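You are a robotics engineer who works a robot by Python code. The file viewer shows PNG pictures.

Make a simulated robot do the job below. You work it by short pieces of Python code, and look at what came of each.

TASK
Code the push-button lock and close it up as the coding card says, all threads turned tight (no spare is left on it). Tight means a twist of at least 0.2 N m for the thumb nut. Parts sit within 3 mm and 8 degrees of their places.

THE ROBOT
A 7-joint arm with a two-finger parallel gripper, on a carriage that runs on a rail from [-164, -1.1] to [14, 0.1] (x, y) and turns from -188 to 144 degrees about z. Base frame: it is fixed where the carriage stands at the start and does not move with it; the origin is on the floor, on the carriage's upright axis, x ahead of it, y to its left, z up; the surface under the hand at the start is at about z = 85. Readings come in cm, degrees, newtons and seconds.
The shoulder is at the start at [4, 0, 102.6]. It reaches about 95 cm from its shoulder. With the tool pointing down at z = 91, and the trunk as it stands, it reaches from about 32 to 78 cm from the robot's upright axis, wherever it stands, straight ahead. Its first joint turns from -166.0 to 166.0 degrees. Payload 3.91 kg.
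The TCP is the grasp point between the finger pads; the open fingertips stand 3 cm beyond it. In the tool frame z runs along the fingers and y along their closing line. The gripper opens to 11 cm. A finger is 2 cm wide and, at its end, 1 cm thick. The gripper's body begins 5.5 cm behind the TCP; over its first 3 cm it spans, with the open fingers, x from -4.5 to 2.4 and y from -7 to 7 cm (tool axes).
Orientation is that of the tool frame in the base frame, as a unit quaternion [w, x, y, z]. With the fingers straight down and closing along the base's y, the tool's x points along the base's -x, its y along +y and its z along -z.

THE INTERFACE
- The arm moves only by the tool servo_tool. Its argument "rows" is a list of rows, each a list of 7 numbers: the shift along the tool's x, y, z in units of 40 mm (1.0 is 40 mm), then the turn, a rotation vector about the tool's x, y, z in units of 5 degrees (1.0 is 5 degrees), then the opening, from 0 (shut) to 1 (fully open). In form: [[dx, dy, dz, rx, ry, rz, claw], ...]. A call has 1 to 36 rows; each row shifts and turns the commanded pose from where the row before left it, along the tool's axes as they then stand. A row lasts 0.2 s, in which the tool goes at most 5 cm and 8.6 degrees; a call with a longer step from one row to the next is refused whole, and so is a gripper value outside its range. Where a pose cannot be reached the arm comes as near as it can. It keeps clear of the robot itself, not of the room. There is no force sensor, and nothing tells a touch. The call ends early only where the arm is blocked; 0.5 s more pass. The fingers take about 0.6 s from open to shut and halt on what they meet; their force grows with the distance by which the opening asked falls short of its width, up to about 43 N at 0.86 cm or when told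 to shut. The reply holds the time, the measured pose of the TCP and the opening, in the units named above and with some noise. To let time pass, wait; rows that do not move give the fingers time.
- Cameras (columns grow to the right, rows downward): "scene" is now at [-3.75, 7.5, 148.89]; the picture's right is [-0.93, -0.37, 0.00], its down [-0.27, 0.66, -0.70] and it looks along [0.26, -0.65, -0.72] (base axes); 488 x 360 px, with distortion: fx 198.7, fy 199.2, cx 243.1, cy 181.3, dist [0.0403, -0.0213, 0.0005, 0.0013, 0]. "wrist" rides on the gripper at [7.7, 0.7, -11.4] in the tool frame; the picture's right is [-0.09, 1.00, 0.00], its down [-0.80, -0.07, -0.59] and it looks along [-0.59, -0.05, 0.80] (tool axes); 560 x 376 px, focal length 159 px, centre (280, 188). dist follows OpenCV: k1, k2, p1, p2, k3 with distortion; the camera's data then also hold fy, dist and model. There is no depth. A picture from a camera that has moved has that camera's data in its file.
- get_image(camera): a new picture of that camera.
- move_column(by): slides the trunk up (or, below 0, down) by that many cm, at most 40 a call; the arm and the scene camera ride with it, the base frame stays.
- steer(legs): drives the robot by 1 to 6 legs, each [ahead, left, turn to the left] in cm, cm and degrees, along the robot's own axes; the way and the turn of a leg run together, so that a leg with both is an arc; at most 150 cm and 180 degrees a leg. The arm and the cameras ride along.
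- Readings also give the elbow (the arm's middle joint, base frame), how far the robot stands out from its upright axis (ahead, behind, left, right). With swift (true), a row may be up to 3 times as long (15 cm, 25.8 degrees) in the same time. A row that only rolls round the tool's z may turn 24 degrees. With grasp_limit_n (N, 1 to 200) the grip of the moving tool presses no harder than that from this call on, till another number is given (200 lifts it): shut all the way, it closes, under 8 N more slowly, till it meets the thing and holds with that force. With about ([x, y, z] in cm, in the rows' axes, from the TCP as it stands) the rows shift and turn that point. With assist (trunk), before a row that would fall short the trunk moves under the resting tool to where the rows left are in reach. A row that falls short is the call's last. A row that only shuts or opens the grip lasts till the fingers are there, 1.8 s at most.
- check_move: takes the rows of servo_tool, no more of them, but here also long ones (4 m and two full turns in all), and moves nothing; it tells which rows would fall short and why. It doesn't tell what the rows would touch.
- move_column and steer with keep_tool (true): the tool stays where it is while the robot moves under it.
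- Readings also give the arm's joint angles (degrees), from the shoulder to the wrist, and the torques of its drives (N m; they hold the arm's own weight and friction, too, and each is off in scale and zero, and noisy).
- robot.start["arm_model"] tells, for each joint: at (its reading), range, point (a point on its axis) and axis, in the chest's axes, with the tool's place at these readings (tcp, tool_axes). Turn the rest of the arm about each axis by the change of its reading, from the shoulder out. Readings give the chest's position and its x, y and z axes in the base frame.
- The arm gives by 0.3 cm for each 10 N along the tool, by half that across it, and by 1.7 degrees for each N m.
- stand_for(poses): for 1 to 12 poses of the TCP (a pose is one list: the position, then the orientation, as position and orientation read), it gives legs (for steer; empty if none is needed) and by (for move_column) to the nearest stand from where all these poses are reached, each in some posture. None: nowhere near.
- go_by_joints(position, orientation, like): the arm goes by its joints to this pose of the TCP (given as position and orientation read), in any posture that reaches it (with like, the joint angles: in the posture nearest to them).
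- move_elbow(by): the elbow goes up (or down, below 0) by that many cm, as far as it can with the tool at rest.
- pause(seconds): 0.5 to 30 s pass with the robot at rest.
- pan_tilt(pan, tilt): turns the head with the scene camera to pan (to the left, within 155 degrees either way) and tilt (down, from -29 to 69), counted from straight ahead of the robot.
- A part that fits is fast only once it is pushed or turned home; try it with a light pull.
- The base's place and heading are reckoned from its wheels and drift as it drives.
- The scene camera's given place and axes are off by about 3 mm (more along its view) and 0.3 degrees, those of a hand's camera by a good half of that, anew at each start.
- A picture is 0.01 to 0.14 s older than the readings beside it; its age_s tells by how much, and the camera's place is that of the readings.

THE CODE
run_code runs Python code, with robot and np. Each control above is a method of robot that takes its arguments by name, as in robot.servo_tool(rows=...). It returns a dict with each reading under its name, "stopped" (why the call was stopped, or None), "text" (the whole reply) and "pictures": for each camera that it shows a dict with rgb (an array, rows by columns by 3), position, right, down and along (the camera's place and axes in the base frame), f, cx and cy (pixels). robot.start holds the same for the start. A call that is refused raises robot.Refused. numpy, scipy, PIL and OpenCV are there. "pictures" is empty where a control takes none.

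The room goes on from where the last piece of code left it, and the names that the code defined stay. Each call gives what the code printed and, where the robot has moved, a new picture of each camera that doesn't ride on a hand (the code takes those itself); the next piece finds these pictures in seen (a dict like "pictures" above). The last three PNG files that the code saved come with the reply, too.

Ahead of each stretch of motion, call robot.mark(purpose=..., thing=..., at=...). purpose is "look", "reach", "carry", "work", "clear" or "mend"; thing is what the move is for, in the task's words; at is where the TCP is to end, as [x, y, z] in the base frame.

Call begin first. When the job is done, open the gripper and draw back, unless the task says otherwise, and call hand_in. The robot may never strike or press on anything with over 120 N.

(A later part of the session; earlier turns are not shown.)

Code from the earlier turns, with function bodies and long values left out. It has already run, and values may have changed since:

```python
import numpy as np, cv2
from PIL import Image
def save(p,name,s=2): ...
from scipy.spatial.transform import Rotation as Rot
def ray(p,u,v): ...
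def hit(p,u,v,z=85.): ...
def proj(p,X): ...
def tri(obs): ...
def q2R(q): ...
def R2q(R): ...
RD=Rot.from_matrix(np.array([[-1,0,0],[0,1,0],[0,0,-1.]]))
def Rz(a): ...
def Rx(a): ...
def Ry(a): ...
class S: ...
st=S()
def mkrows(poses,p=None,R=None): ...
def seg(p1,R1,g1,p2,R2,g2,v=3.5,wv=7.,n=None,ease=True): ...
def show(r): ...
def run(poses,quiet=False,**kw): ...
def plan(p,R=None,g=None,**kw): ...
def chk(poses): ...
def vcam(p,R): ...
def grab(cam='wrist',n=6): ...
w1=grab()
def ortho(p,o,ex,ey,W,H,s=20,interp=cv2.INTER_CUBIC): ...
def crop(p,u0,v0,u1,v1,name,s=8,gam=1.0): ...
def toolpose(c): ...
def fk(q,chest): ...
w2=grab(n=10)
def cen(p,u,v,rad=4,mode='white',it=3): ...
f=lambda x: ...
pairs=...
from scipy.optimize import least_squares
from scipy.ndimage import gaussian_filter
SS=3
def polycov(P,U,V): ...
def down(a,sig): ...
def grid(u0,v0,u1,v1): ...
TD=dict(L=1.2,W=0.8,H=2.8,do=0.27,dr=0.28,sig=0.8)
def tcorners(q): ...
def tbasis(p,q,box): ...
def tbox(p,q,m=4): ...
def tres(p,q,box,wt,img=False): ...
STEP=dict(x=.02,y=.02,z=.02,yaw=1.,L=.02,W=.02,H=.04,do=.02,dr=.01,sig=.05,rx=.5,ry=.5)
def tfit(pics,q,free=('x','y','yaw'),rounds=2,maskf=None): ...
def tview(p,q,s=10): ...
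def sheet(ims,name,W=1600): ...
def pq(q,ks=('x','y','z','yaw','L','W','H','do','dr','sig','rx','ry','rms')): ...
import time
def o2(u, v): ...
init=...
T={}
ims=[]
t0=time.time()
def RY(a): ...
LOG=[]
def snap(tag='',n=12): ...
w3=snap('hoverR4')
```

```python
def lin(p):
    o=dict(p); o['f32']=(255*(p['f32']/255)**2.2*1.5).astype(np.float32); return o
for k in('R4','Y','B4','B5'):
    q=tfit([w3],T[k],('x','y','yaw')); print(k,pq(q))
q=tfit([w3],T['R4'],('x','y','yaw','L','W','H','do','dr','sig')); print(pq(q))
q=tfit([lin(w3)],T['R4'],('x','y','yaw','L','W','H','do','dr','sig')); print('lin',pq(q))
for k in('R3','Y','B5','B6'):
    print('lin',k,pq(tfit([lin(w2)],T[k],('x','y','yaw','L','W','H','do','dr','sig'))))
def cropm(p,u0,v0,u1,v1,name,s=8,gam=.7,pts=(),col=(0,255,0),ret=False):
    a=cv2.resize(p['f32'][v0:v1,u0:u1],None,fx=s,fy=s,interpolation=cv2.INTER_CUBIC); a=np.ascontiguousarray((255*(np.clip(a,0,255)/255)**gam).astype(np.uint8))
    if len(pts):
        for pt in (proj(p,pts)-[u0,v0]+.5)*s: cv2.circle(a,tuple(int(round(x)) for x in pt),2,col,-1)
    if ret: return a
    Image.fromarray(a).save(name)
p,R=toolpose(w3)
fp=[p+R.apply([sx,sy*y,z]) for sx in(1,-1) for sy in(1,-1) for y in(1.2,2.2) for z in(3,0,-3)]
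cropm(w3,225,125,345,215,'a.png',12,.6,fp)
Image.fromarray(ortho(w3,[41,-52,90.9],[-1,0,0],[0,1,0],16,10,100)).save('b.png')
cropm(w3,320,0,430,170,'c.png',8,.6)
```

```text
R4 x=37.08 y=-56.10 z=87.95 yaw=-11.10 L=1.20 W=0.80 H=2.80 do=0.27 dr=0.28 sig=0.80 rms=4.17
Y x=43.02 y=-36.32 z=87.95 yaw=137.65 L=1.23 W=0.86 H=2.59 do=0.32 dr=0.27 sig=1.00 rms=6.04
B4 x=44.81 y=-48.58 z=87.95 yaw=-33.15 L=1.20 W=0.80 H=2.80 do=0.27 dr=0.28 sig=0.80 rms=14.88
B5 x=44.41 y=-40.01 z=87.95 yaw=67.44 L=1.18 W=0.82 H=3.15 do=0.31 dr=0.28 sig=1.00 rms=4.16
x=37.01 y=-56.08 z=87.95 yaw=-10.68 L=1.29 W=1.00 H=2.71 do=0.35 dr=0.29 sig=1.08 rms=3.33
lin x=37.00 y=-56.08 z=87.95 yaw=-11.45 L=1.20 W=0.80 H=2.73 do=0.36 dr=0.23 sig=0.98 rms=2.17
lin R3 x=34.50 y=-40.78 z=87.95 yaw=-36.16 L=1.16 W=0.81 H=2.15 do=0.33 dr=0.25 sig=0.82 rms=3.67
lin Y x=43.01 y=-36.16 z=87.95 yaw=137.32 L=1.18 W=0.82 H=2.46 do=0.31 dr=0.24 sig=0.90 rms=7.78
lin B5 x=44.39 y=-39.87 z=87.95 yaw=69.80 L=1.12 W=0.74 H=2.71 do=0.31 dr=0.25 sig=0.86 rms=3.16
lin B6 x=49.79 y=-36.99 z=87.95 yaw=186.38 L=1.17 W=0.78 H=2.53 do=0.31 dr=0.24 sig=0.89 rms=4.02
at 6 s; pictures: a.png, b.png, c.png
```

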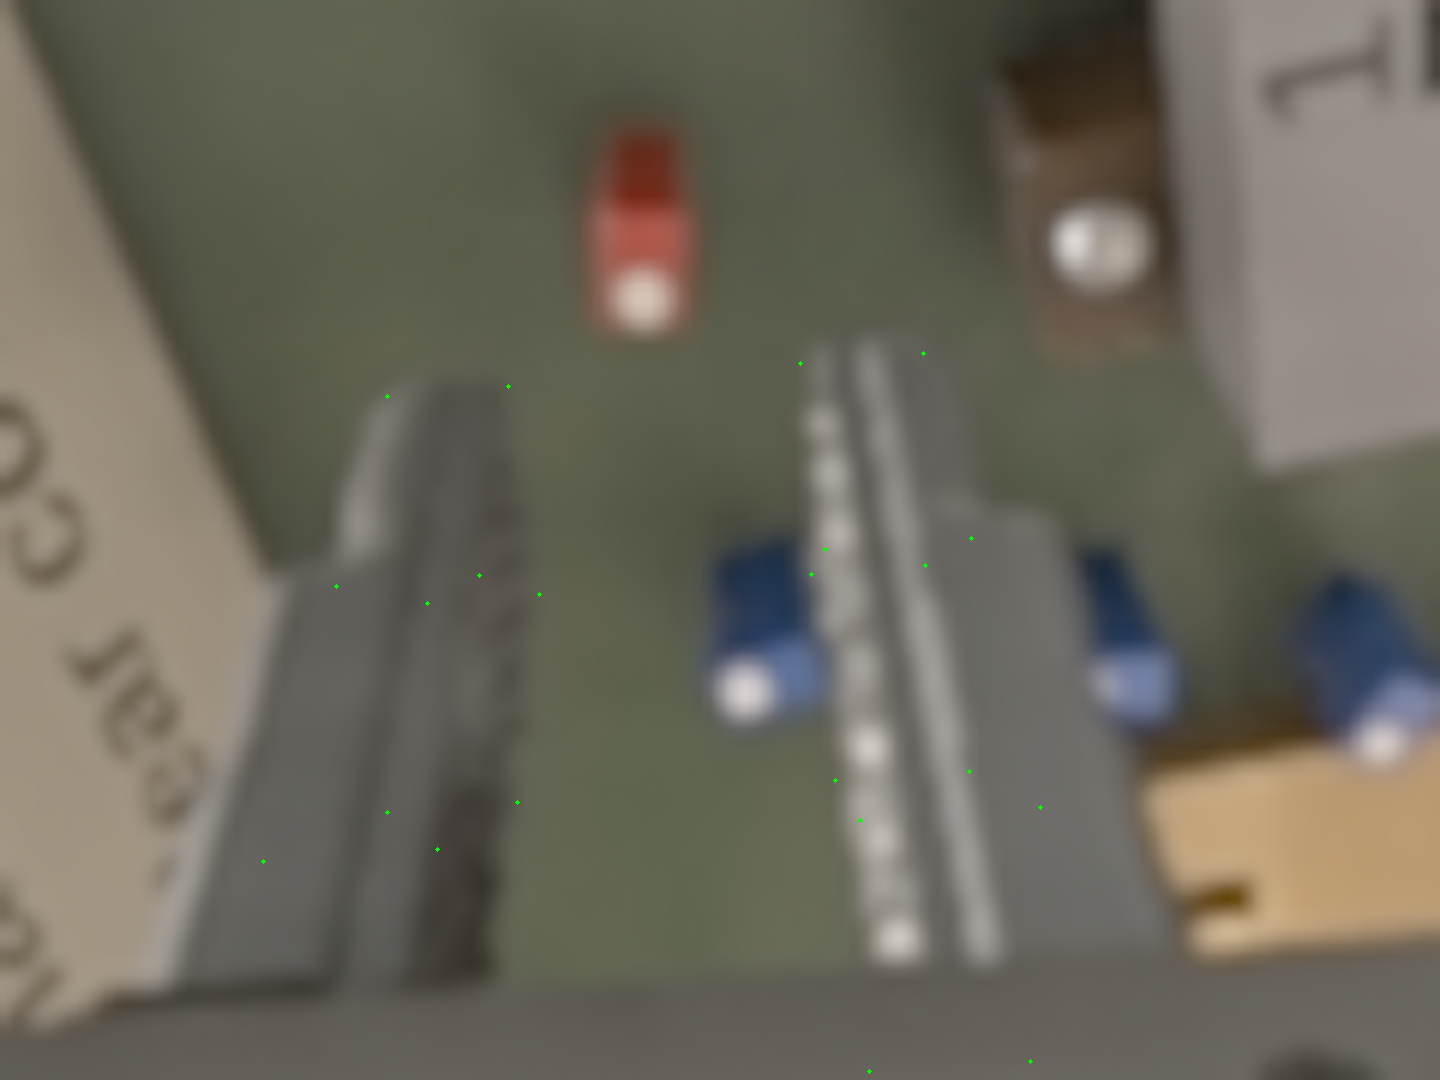

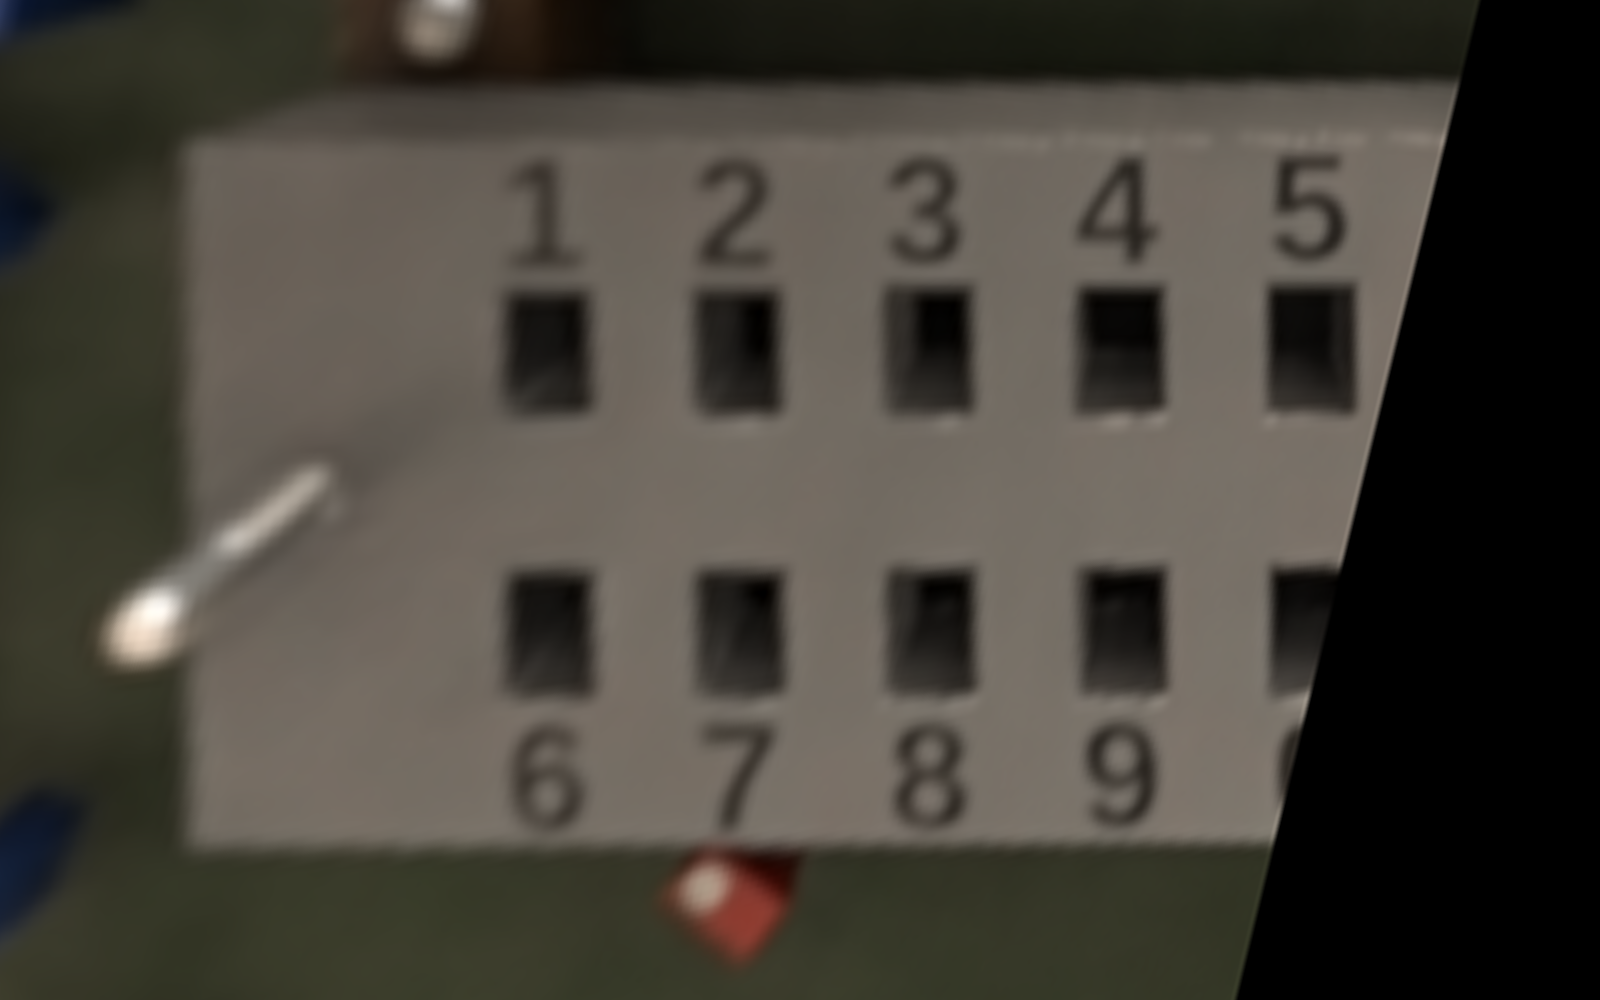

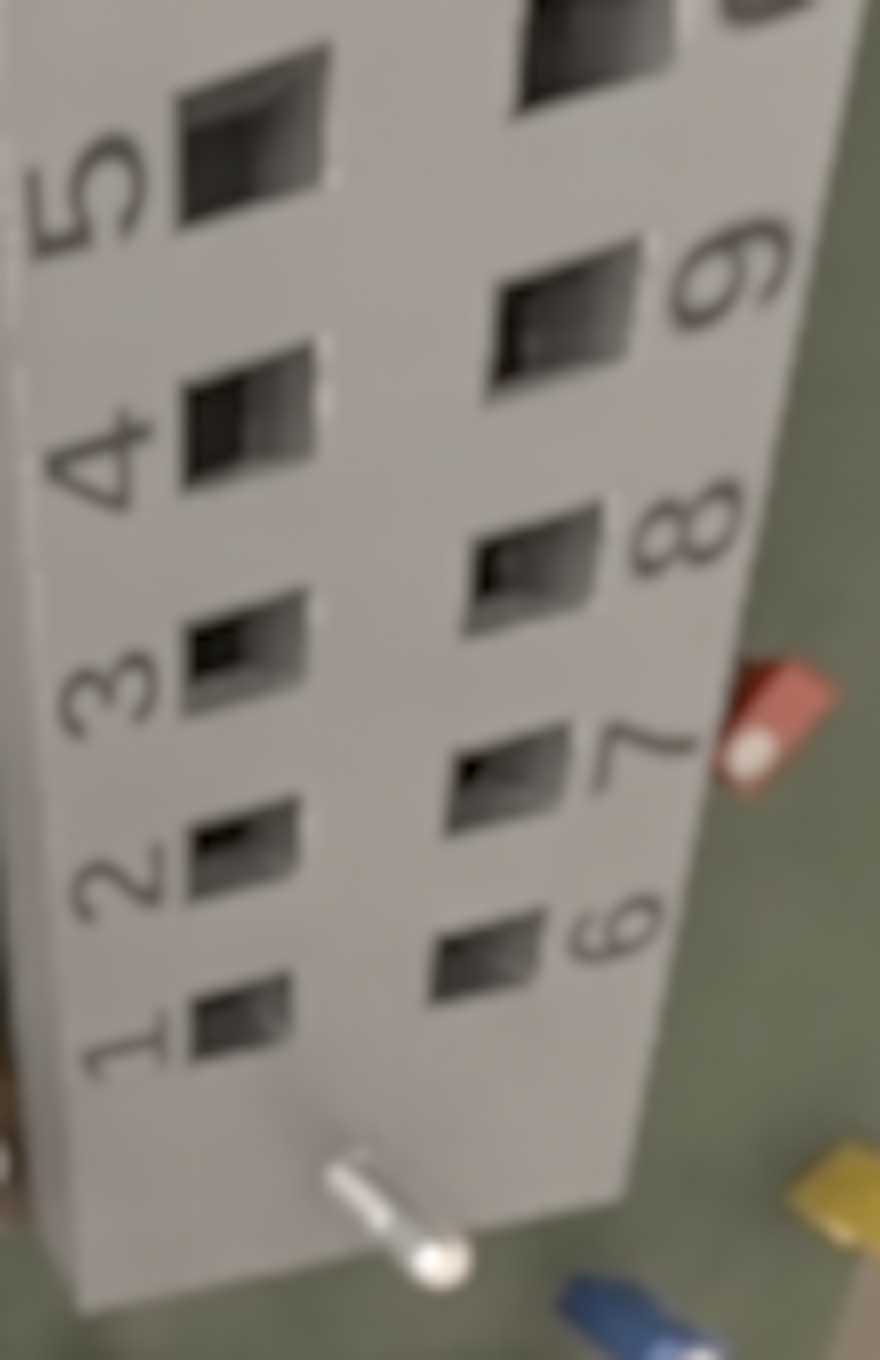

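```python
TD.update(H=2.6,do=.32,dr=.245,sig=0.9)
ZL=90.9; LY=-47.05
SL={}
for i,(a,b) in enumerate(zip('12345XY','67890ZC')):
    SL[a]=np.array([35.5-1.9*i,LY-1.4,ZL]); SL[b]=np.array([35.5-1.9*i,LY+1.4,ZL])
SD=dict(w=.94,l=1.34,sig=.9)
def movecam(p,dp,rv):
    o=dict(p); R=Rot.from_rotvec(np.radians(rv)); o['position']=p['position']+np.array(dp)
    for k in('right','down','along'): o[k]=R.apply(p[k])
    return o
def rect(c,w_,l_): return c+np.array([[1,1,0],[-1,1,0],[-1,-1,0],[1,-1,0]])*[w_/2,l_/2,0]
def slotfit(p,k,dims=False,mask=None,img=False):
    G=((p['f32']/255)**2.2).mean(2); c=SL[k].copy(); x=np.array([0,0,SD['w'],SD['l'],SD['sig']])
    for it in range(3):
        O=proj(p,rect(c+[x[0],x[1],0],SD['w']+.7,SD['l']+.42)); 
        b=(int(O[:,0].min())-2,int(O[:,1].min())-2,int(O[:,0].max())+4,int(O[:,1].max())+4)
        if b[0]<0 or b[1]<0 or b[2]>560 or b[3]>376: return None
        U,V=grid(*b); wt=down(polycov(O,U,V),.3); I=G[b[1]:b[3],b[0]:b[2]]
        if mask is not None:
            m=mask[b[1]:b[3],b[0]:b[2]]
            if (wt*m).sum()<.93*wt.sum(): return None
            wt=wt*m
        un=(U-U.mean())/10;vn=(V-V.mean())/10; sc=np.percentile(I[wt>.5],85)
        def res(y,im=False):
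            y=np.r_[y,x[len(y):]] ; cv_=polycov(proj(p,rect(c+[y[0],y[1],0],y[2],y[3])),U,V)
            A=np.stack([down(l,y[4]) for l in(cv_,cv_*un,cv_*vn,1-cv_,(1-cv_)*un,(1-cv_)*vn)],-1)
            Aw=(A*wt[...,None]).reshape(-1,6); co=np.linalg.lstsq(Aw,(I*wt).ravel(),rcond=None)[0]
            if im: return I/sc,A@co/sc
            return (Aw@co-(I*wt).ravel())/sc
        n=5 if dims else 2
        sol=least_squares(lambda y:res(y-1),x[:n]+1,diff_step=4e-3,loss='soft_l1',f_scale=.05,max_nfev=12,xtol=1e-4); d=np.abs(sol.x[:2]-1-x[:2]).max(); x[:n]=sol.x-1
        if d<.03: break
    if img: return res(x,True)
    return dict(uv=proj(p,c+[x[0],x[1],0])[0],x=x,rms=np.sqrt((sol.fun**2).sum()/(wt**2).sum()))
def pnp(p,obs,rp=0.15,sp=0.12,pp=1.0):
    X=np.array([o[0] for o in obs]);uv=np.array([o[1] for o in obs])
    def res(x): return np.r_[((proj(movecam(p,x[:3],x[3:]),X)-uv)/sp).ravel(),x[3:]/rp,x[:3]/pp]
    sol=least_squares(res,np.zeros(6),loss='soft_l1',f_scale=1.5); c=movecam(p,sol.x[:3],sol.x[3:])
    return c,sol.x,proj(c,X)-uv
for nm,p,ks in(('w3',w3,'123456789'),('w1',w1,'45XY7890ZC'),('w2',w2,'1234678')):
    obs=[]
    for k in ks:
        o=slotfit(p,k,True)
        if o: print(nm,k,o['x'].round(3),round(o['rms'],3)); obs.append((SL[k],o['uv']))
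    c,x,e=pnp(p,obs,rp=.3); print(x.round(3),e.round(2).T)
```

```text
w3 1 [ 0.031 -0.031  0.912  1.268  0.773] 0.054
w3 2 [ 0.027 -0.043  0.9    1.277  0.755] 0.057
w3 3 [ 0.022 -0.06   0.914  1.295  0.811] 0.044
w3 4 [ 0.002 -0.072  0.913  1.266  0.791] 0.061
w3 6 [ 0.013 -0.022  0.919  1.298  0.775] 0.039
w3 7 [ 0.004 -0.027  0.914  1.283  0.767] 0.045
w3 8 [-0.006 -0.039  0.911  1.274  0.78 ] 0.041
w3 9 [-0.027 -0.055  0.899  1.271  0.839] 0.04
[-0.079  0.108 -0.117  0.02  -0.138 -0.438] [[-0.03 -0.04  0.02 -0.    0.07 -0.02 -0.02  0.01]
 [ 0.07 -0.01 -0.11 -0.02 -0.   -0.   -0.03  0.11]]
w1 4 [ 0.049 -0.118  0.906  1.301  0.832] 0.035
w1 5 [ 0.026 -0.151  0.843  1.314  0.895] 0.04
w1 X [-1.00e-03 -1.62e-01  8.13e-01  1.25e+00  7.71e-01] 0.053
w1 Y [ 0.004 -0.165  0.843  1.312  0.786] 0.041
w1 7 [ 0.01  -0.104  0.853  1.274  0.73 ] 0.044
w1 8 [-0.002 -0.115  0.899  1.305  0.701] 0.036
w1 9 [ 0.016 -0.113  0.871  1.315  0.782] 0.048
w1 0 [ 0.019 -0.154  0.882  1.241  0.773] 0.047
w1 Z [-1.000e-03 -1.510e-01  8.320e-01  1.272e+00  8.330e-01] 0.056
w1 C [ 0.002 -0.164  0.866  1.268  0.793] 0.043
[-0.03   0.148 -0.073 -0.014 -0.175 -0.292] [[-0.13  0.04  0.05 -0.03 -0.    0.   -0.13  0.14  0.01  0.02]
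 [-0.16 -0.04  0.14  0.08  0.03  0.11 -0.03 -0.12  0.04 -0.05]]
w2 1 [-0.045  0.13   0.898  1.201  0.763] 0.098
w2 2 [-0.059  0.097  0.866  1.241  0.701] 0.078
w2 3 [-0.047  0.084  0.878  1.229  0.704] 0.085
w2 6 [-0.053  0.136  0.884  1.295  0.814] 0.059
w2 7 [-0.056  0.098  0.883  1.242  0.685] 0.115
[ 0.011 -0.145  0.039  0.06  -0.231 -0.328] [[-0.08  0.09  0.06 -0.2   0.07]
 [ 0.03  0.11 -0.02 -0.   -0.09]]
at 6 s; pictures: none, as the robot has not moved
```

```python
LYAW=0.35; LC=np.array([29.8,-47.1,ZL])
def L2W(x,y,z=0.): return LC+Rz(LYAW).apply([x,y,z])
for i,(a,b) in enumerate(zip('12345XY','67890ZC')):
    SL[a]=L2W(5.7-1.9*i,-1.4); SL[b]=L2W(5.7-1.9*i,1.4)
def rect(c,w_,l_): return c+Rz(LYAW).apply(np.array([[1,1,0],[-1,1,0],[-1,-1,0],[1,-1,0]])*[w_/2,l_/2,0])
SD.update(w=.9,l=1.28,sig=.78)
def regslots(p,ks,mask=None,**kw):
    obs=[]
    for k in ks:
        o=slotfit(p,k,mask=mask)
        if o and o['rms']<.13: obs.append((SL[k],o['uv']))
    c,x,e=pnp(p,obs,**kw); print('pnp',len(obs),x.round(3),'rms',e.std().round(3)); return c
c1=regslots(w1,'45XY7890ZC');c2=regslots(w2,'123467');c3=regslots(w3,'12346789')
for k,ps in dict(R4=[c2,c3],Y=[c1,c2,c3],B5=[c1,c2,c3],B6=[c1,c2],R3=[c1,c2]).items():
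    q={**T[k],**TD}; print(k,pq(tfit([lin(p) for p in ps],q,('x','y','z','yaw','H'))))
import glob; print(glob.glob('/usr/share/fonts/**/*.ttf',recursive=True)[:30])
```

```text
pnp 10 [-0.045  0.068 -0.008  0.026 -0.066 -0.046] rms 0.093
pnp 5 [ 0.04  -0.136  0.002  0.022 -0.045 -0.047] rms 0.113
pnp 8 [-0.01   0.055 -0.112  0.013 -0.068 -0.05 ] rms 0.048
R4 x=36.99 y=-56.01 z=87.94 yaw=-13.57 L=1.20 W=0.80 H=2.84 do=0.32 dr=0.24 sig=0.90 rms=2.13
Y x=43.10 y=-36.27 z=87.83 yaw=137.79 L=1.20 W=0.80 H=2.65 do=0.32 dr=0.24 sig=0.90 rms=7.43
B5 x=44.46 y=-40.01 z=87.85 yaw=67.28 L=1.20 W=0.80 H=2.66 do=0.32 dr=0.24 sig=0.90 rms=5.82
B6 x=49.92 y=-37.11 z=87.84 yaw=186.73 L=1.20 W=0.80 H=2.78 do=0.32 dr=0.24 sig=0.90 rms=3.71
R3 x=34.55 y=-40.93 z=87.82 yaw=-35.65 L=1.20 W=0.80 H=2.20 do=0.32 dr=0.24 sig=0.90 rms=3.91
[]
at 6 s; pictures: none, as the robot has not moved
```

```python
ZT=87.85; TD['H']=2.7
def intool(c,q):
    p,R=toolpose(c); d=R.inv().apply(np.array([q['x'],q['y'],q['z']])-p); Rr=(R*RD.inv()).inv()*tcorners(q)[4]
    return d,Rr
pt,Rt=toolpose(c3); OFF=pt-st.p; print(OFF)
run(plan(np.array([36.99,-56.02,90.1])-OFF,RY(-12),0.2,v=2.0))
w4=snap('graspR4')
c4=dict(w4); c4['position']=w4['position']+(st.p+OFF-toolpose(w4)[0])
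q=tfit([lin(c4)],{**T['R4'],**TD,'z':ZT},('x','y','yaw')); d,Rr=intool(c4,q); print(pq(q),d,Rr.as_euler('zyx',degrees=True))
save(w4,'a.png',2); sheet([cropm(w4,240,130,330,215,'',10,.6,ret=True),tview(lin(c4),q,10)],'b.png')
```

```text
[ 0.0992735   0.09908295 -0.08265528]
pos [37.15, -56.22, 90.08] rpy [-11.7  -0.3   0.3] w 2.22 stop None t 7.3
 q [80.1, 42.1, 13.6, 84.2, -10.8, 55.1, -52.1] tau [-0.25, -21.17, 1.04, -8.64, -0.07, 0.14, -0.19]
 err [ 0.26 -0.1  -0.1 ] [ 0.32 -0.26  0.29]
[1]graspR4 cam-cmd [ 0.1  -0.05 -0.05] [ 0.28 -0.07  0.31] fk-cmd [ 0.34  0.03 -0.01]
x=36.94 y=-56.03 z=87.85 yaw=-11.83 L=1.20 W=0.80 H=2.70 do=0.32 dr=0.24 sig=0.90 rms=0.91 [ 0.04975152 -0.02866015  2.24987349] [-0.13622527  0.01291835 -0.28705579]
at 7 s; pictures: scene, a.png, b.png
```

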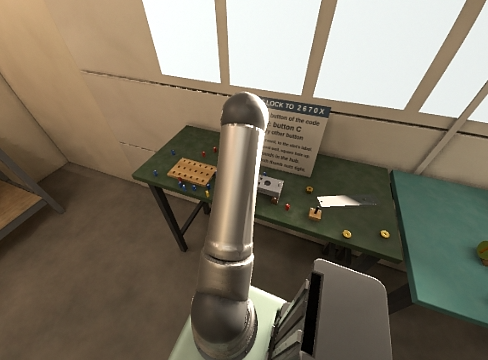

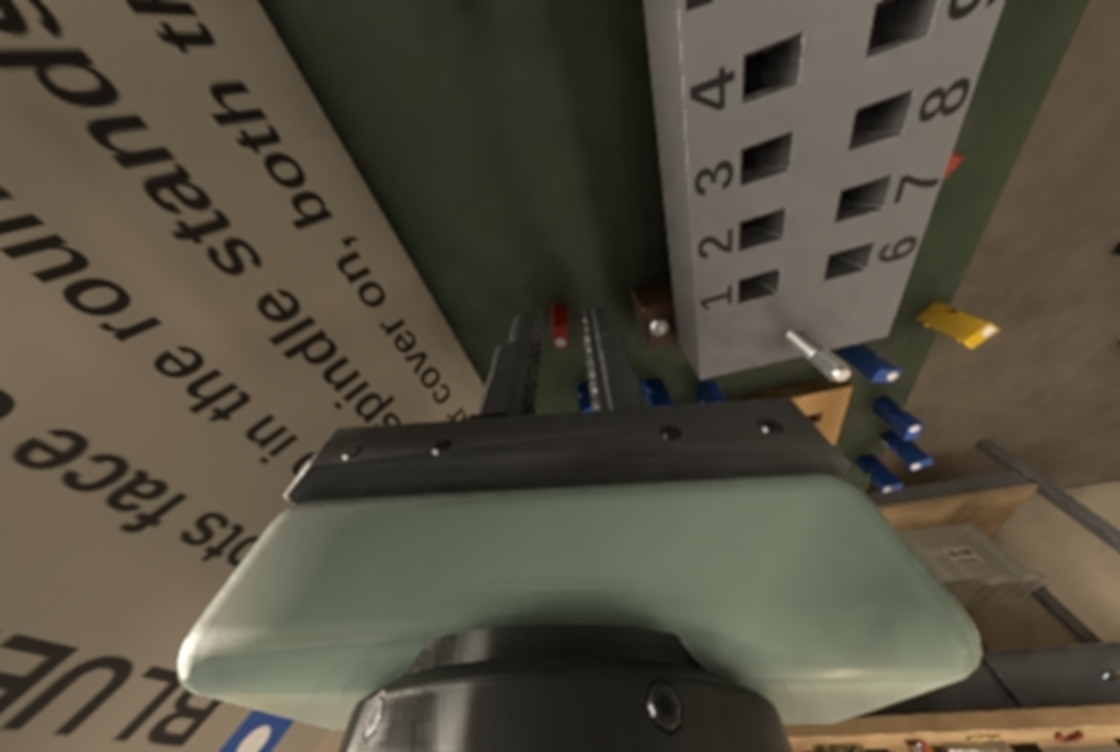

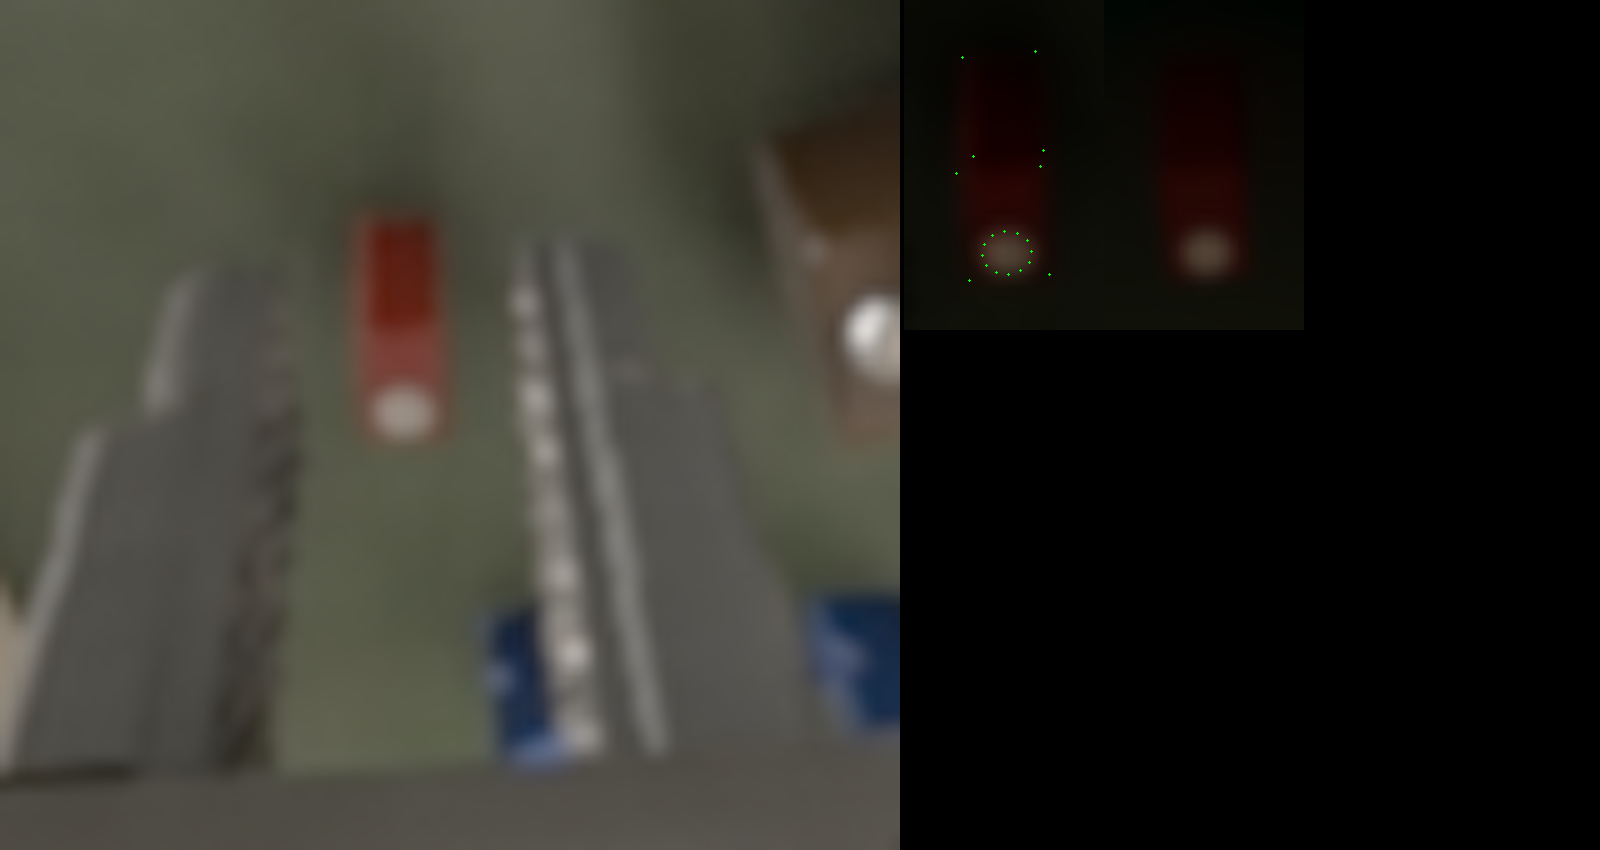

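```python
c4=regslots(w4,'12346789')
print('off',toolpose(c4)[0]-st.p)
q=tfit([lin(c4)],q,('x','y','yaw')); d4,Rr=intool(c4,q); print(pq(q),d4,Rr.as_euler('zyx',degrees=True))
st.yaw=-12.; st.tilt=Rot.identity()
def flow(wps,v=3.6,wv=7.5,rad=2.5,acc=1.3):
    """wps: list of (x,y,z,yaw,g); rounded corners, eased ends"""
    P=np.array([[*st.p,st.yaw,st.g]]+[list(w_) for w_ in wps],float)
    wt=np.array([1,1,1,v/wv,0.]); dist=lambda d:np.maximum(np.linalg.norm(d[...,:3],axis=-1),np.abs(d[...,3])*v/wv)+1e-6
    pts=[P[0]]
    for i in range(1,len(P)-1):
        a,b=P[i-1]-P[i],P[i+1]-P[i]; A=P[i]+a*min(.5,rad/dist(a)); B=P[i]+b*min(.5,rad/dist(b))
        for t in np.linspace(0,1,12): pts.append((1-t)**2*A+2*t*(1-t)*P[i]+t*t*B)
    pts.append(P[-1]); pts=np.array(pts); s_=np.r_[0,np.cumsum(dist(np.diff(pts,axis=0)))]; L=s_[-1]
    vp=min(v,np.sqrt(L*acc)); ta=vp/acc; Tt=L/vp+ta; n=max(1,int(np.ceil(Tt))); t=np.arange(1,n+1)/n*Tt
    ss=np.where(t<ta,.5*acc*t**2,np.where(t>Tt-ta,L-.5*acc*(Tt-t)**2,.5*acc*ta**2+vp*(t-ta)))
    Q=np.stack([np.interp(ss,s_,pts[:,j]) for j in range(5)],1); Q[-1]=P[-1]
    return [(r[:3],st.tilt*RY(r[3]),r[4]) for r in Q],P[-1][3]
def go(wps,pre=(),post=(),kw={},**k):
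    g0=st.g
    if pre: st.g=pre[-1]
    ps,yaw=flow(wps,**k); st.g=g0
    ps=[(st.p,st.R,g) for g in pre]+ps; ps+=[(ps[-1][0],ps[-1][1],g) for g in post]
    r=run(ps,**kw); st.yaw=yaw; return r
robot.mark(purpose='reach',thing='red tumbler',at=list(st.p))
r=run([(st.p,st.R,0.)],grasp_limit_n=15)
w5=snap('closed')
c5=regslots(w5,'12346789'); print('off',toolpose(c5)[0]-st.p)
q5=tfit([lin(c5)],q,('x','y','yaw')); d5,Rr=intool(c5,q5); print(pq(q5),d5,Rr.as_euler('zyx',degrees=True))
sheet([cropm(w5,240,130,330,215,'',10,.6,ret=True),tview(c5,q5,10)],'b.png')
```

```text
pnp 7 [ 0.077  0.148  0.012 -0.015  0.024 -0.205] rms 0.075
off [ 0.1656983   0.06685411 -0.04489835]
x=37.02 y=-56.07 z=87.85 yaw=-11.34 L=1.20 W=0.80 H=2.70 do=0.32 dr=0.24 sig=0.90 rms=0.91 [ 0.02770433 -0.03452216  2.28762471] [ 0.56178359 -0.00774719 -0.26690909]
pos [37.15, -56.21, 90.09] rpy [-11.7  -0.1   0.2] w 0.69 stop None t 8.6
 q [80.1, 42.1, 13.6, 84.2, -10.8, 55.1, -52.1] tau [-0.29, -20.4, 0.84, -9.24, -0.1, 0.09, -0.08]
 err [ 0.26 -0.09 -0.09] [ 0.22 -0.14  0.29]
[2]closed cam-cmd [ 0.09 -0.05 -0.04] [ 0.26 -0.07  0.3 ] fk-cmd [ 0.34  0.03 -0.01]
pnp 7 [ 0.089  0.145 -0.013 -0.019  0.025 -0.192] rms 0.07
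off [ 0.16837274  0.0709343  -0.05868164]
x=37.03 y=-56.06 z=87.85 yaw=-12.10 L=1.20 W=0.80 H=2.70 do=0.32 dr=0.24 sig=0.90 rms=2.65 [ 0.02314708 -0.02987624  2.2738675 ] [-0.21108494 -0.00285826 -0.24595294]
at 9 s; pictures: scene, b.png
```

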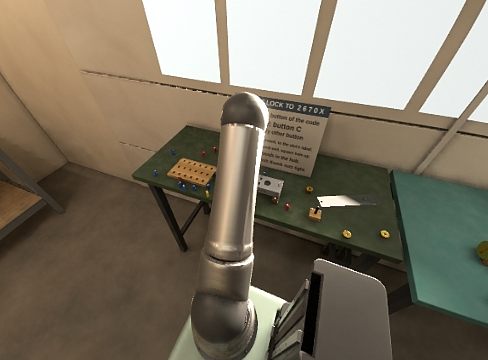

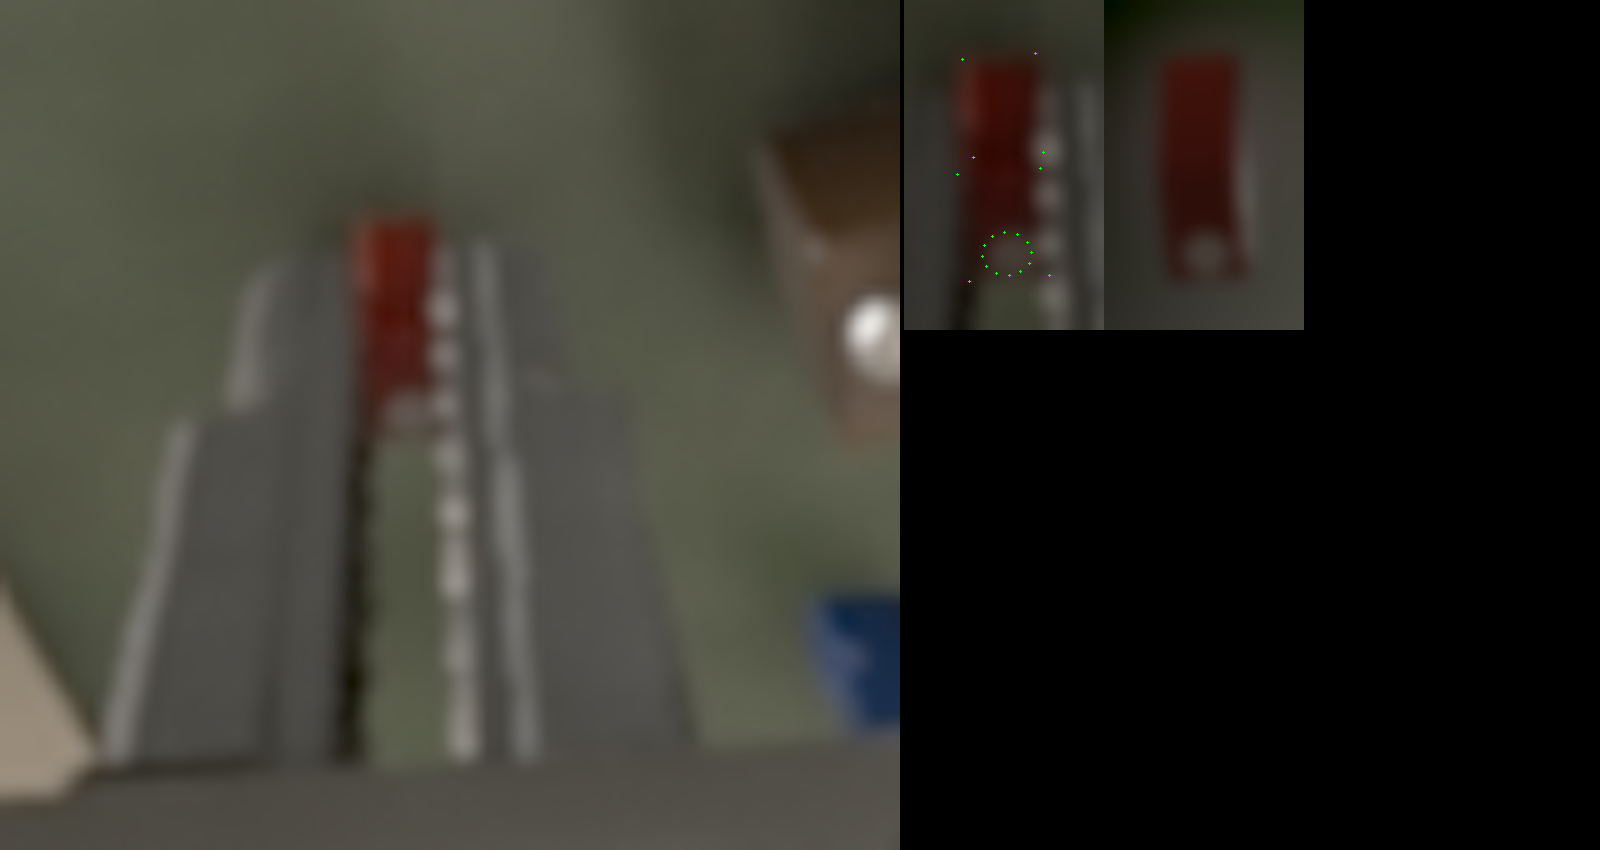

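```python
OFF=np.array([.13,.08,-.06]); held=np.array([.025,-.03,2.28])
def above(slot,yaw,h,held): return SL[slot]+[0,0,h+TD['H']]-RY(yaw).apply(held)
yaw=-90+LYAW; P=above('2',yaw,2.5,held)-OFF
robot.mark(purpose='carry',thing='red tumbler to slot 2',at=list(above('2',yaw,-1.7,held)))
go([(*st.p[:2],97.6,st.yaw-8,0),(*P,yaw,0)])
w6=snap('hover2'); save(w6,'a.png',3); cropm(w6,200,70,360,190,'b.png',9)
```

```text
pos [33.55, -48.75, 98.48] rpy [-89.4  -0.2  -0.1] w 0.69 stop None t 11.8
 q [70.4, 24.3, -2.4, 99.2, 1.3, 56.4, 16.0] tau [-0.14, -16.29, -0.75, -9.83, 0.04, 0.18, -0.12]
 err [ 0.04 -0.17  0.04] [-0.08 -0.24  0.3 ]
[3]hover2 cam-cmd [-0.04 -0.19  0.21] [-0.03 -0.17  0.22] fk-cmd [ 0.12 -0.1  -0.02]
at 12 s; pictures: scene, a.png, b.png
```

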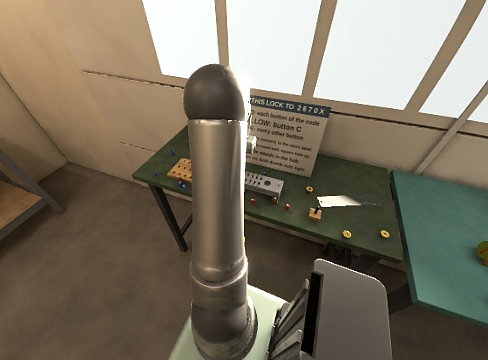

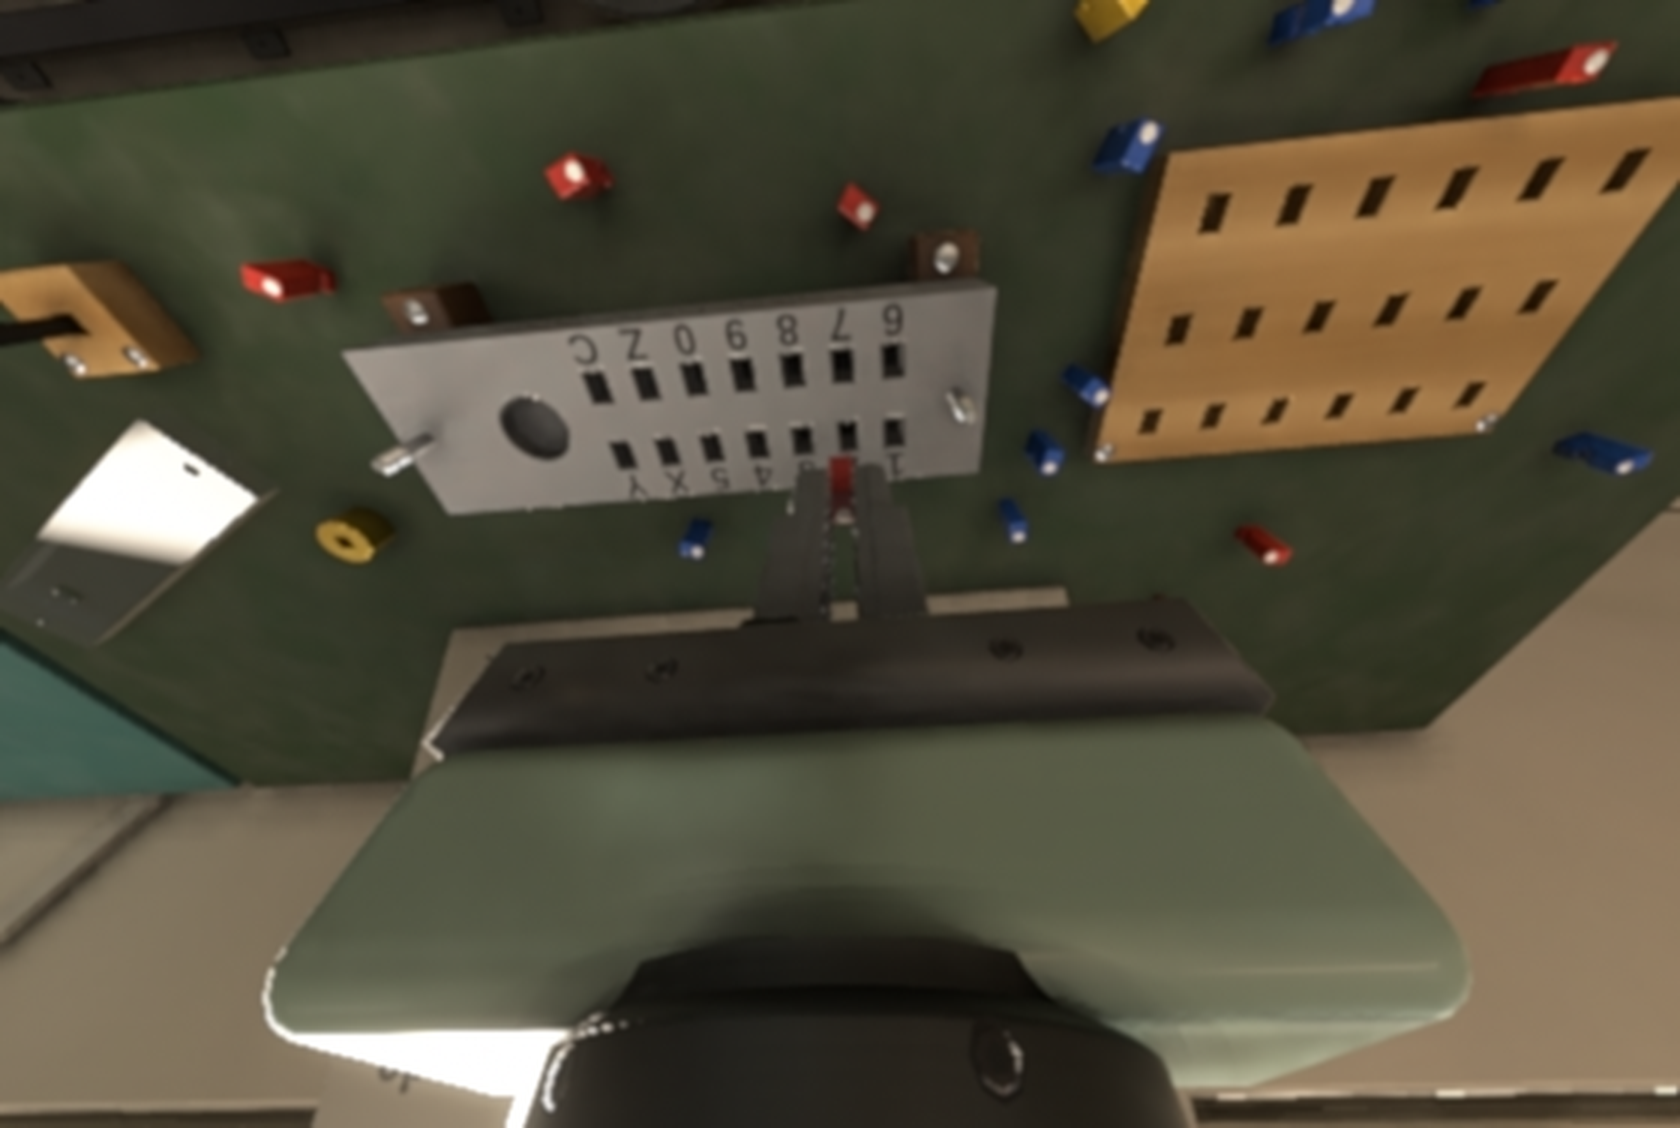

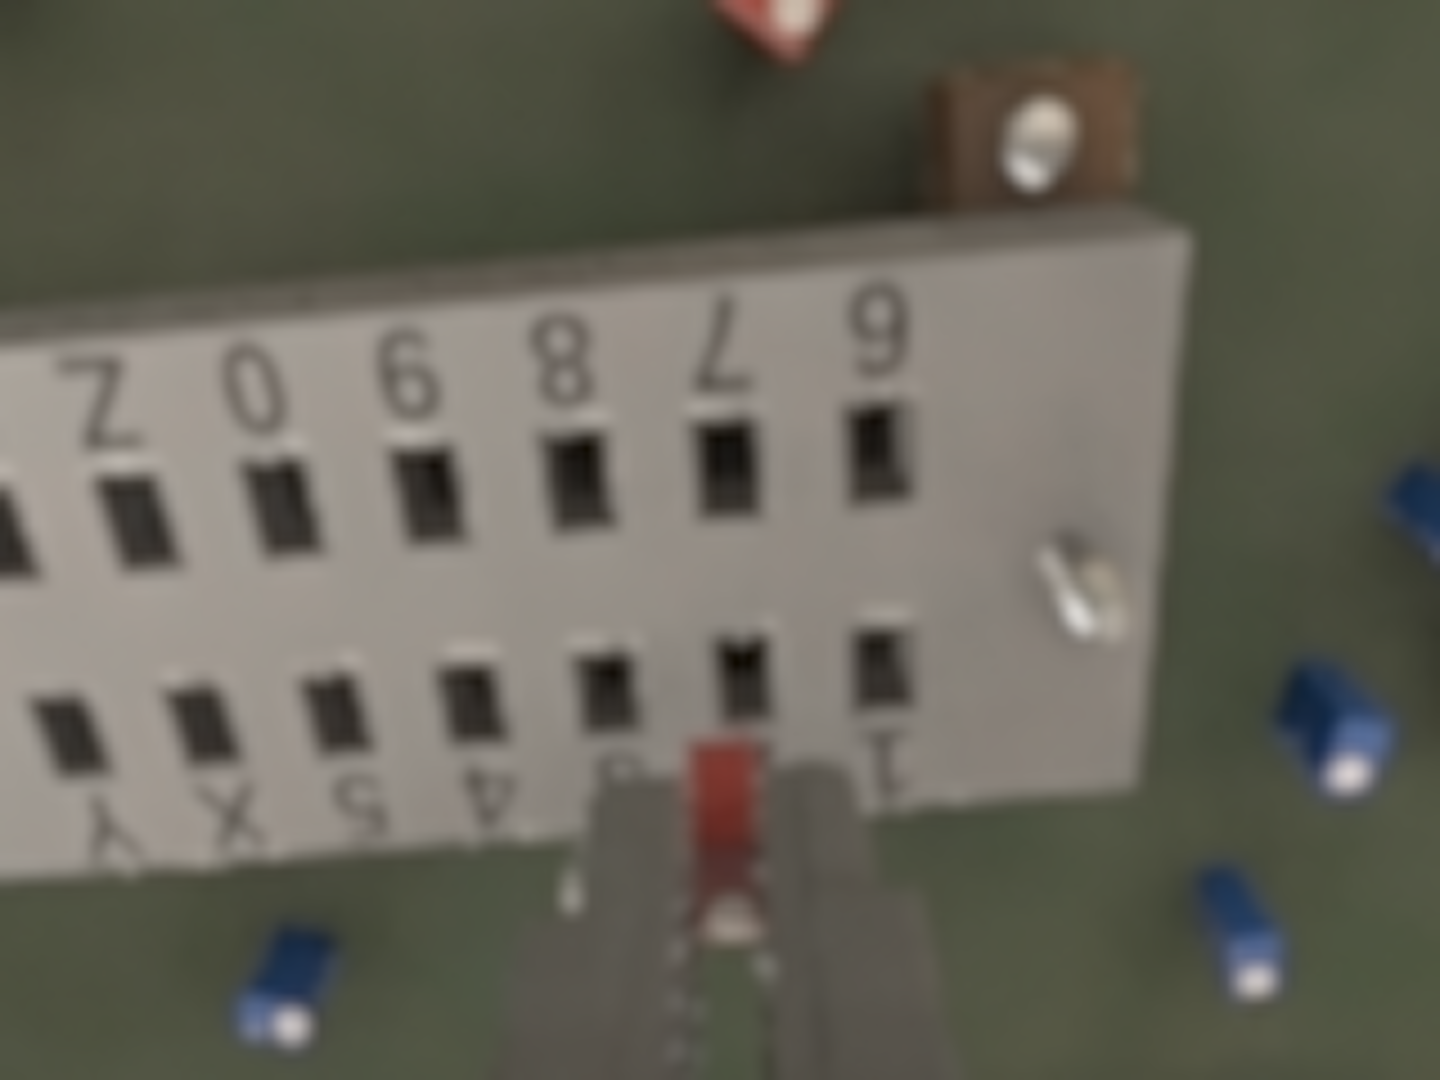

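```python
for k in SL:
    o=slotfit(w6,k,True)
    if o: print(k,o['x'].round(3),round(o['rms'],3))
c6=regslots(w6,'12345XY67890ZC'); pt,Rt=toolpose(c6); print('off',pt-st.p,(Rt*RD.inv()).as_euler('zyx',degrees=True))
bot=pt+Rt.apply(held+[0,0,2.7]); print('bottom-slot',bot-SL['2'])
top=pt+Rt.apply(held); qh=dict(TD,x=top[0],y=top[1],z=top[2],yaw=-89.5)
qq=tfit([lin(c6)],qh,('x','y')); print(pq(qq),top)
ims=[tview(c6,qh,12)]
for k,(u,v,a) in dict(R1=(265,280,-70),R2=(570,178,20),R3=(858,207,-35),B1=(692,548,-30),B2=(1016,530,-87),B3=(1048,460,-105),B4=(1096,390,-50),B5=(1143,135,68),R6=(1277,553,-130),R7=(1590,62,0),B9=(1630,462,-150)).items():
    X=hit(c6,f(u),f(v),ZT); best=None
    for aa in(a,a+40,a-40):
        q=tfit([lin(c6)],dict(TD,x=X[0],y=X[1],z=ZT,yaw=aa))
        if best is None or q['rms']<best['rms']: best=q
    print(k,pq(best,('x','y','yaw','rms')),'| old',pq(T[k],('x','y','yaw')) if k in T else ''); T[k]=best; ims.append(tview(c6,best,6))
sheet(ims,'a.png')
Image.fromarray(ortho(c6,[41,-52,90.9],[-1,0,0],[0,1,0],28,10,57)).save('b.png')
```

```text
1 [ 0.201 -0.137  0.9    1.213  0.816] 0.09
6 [ 0.214 -0.098  0.893  1.264  0.899] 0.05
2 [ 0.176 -0.16   0.818  1.383  0.806] 0.057
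7 [ 0.188 -0.128  0.892  1.243  0.761] 0.053
3 [ 0.176 -0.161  0.891  1.219  0.746] 0.062
8 [ 0.164 -0.119  0.887  1.255  0.753] 0.055
4 [ 0.156 -0.158  0.912  1.214  0.723] 0.075
9 [ 0.142 -0.137  0.9    1.238  0.704] 0.068
5 [ 0.129 -0.151  0.878  1.225  0.764] 0.041
0 [ 0.125 -0.125  0.9    1.245  0.742] 0.044
X [ 0.114 -0.15   0.89   1.253  0.791] 0.044
Z [ 0.108 -0.146  0.901  1.238  0.729] 0.051
Y [ 0.091 -0.137  0.906  1.295  0.81 ] 0.023
C [ 0.085 -0.126  0.913  1.244  0.771] 0.037
pnp 14 [-0.187  0.081 -0.196 -0.01  -0.002 -0.025] rms 0.107
off [-0.22729812 -0.1120504   0.01762882] [-8.94500480e+01 -1.74872442e-01 -4.30417478e-02]
bottom-slot [-0.34218497 -0.19589691  2.57754257]
x=33.34 y=-48.85 z=96.18 yaw=-89.50 L=1.20 W=0.80 H=2.70 do=0.32 dr=0.24 sig=0.90 rms=4.64 [ 33.25805554 -48.67062977  96.17752923]
R1 x=10.75 y=-41.47 yaw=-30.90 rms=5.93 | old 
R2 x=24.23 y=-39.22 yaw=20.09 rms=5.61 | old 
R3 x=34.55 y=-40.89 yaw=-38.34 rms=2.61 | old x=34.50 y=-40.79 yaw=-35.38
B1 x=24.32 y=-55.57 yaw=-17.44 rms=1.73 | old 
B2 x=42.48 y=-55.78 yaw=-79.62 rms=1.51 | old x=42.36 y=-55.72 yaw=-87.03
B3 x=43.56 y=-51.74 yaw=-99.63 rms=1.54 | old x=43.41 y=-51.70 yaw=-104.62
B4 x=44.95 y=-48.50 yaw=-30.83 rms=11.22 | old x=44.81 y=-48.43 yaw=-28.30
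B5 x=44.52 y=-39.95 yaw=68.12 rms=3.40 | old x=44.40 y=-39.86 yaw=69.74
R6 x=57.42 y=-58.65 yaw=-179.45 rms=1.83 | old x=56.90 y=-58.56 yaw=131.39
R7 x=58.22 y=-39.04 yaw=-0.65 rms=5.51 | old x=57.87 y=-39.01 yaw=1.65
B9 x=72.54 y=-54.16 yaw=-149.45 rms=2.09 | old
at 12 s; pictures: a.png, b.png
```

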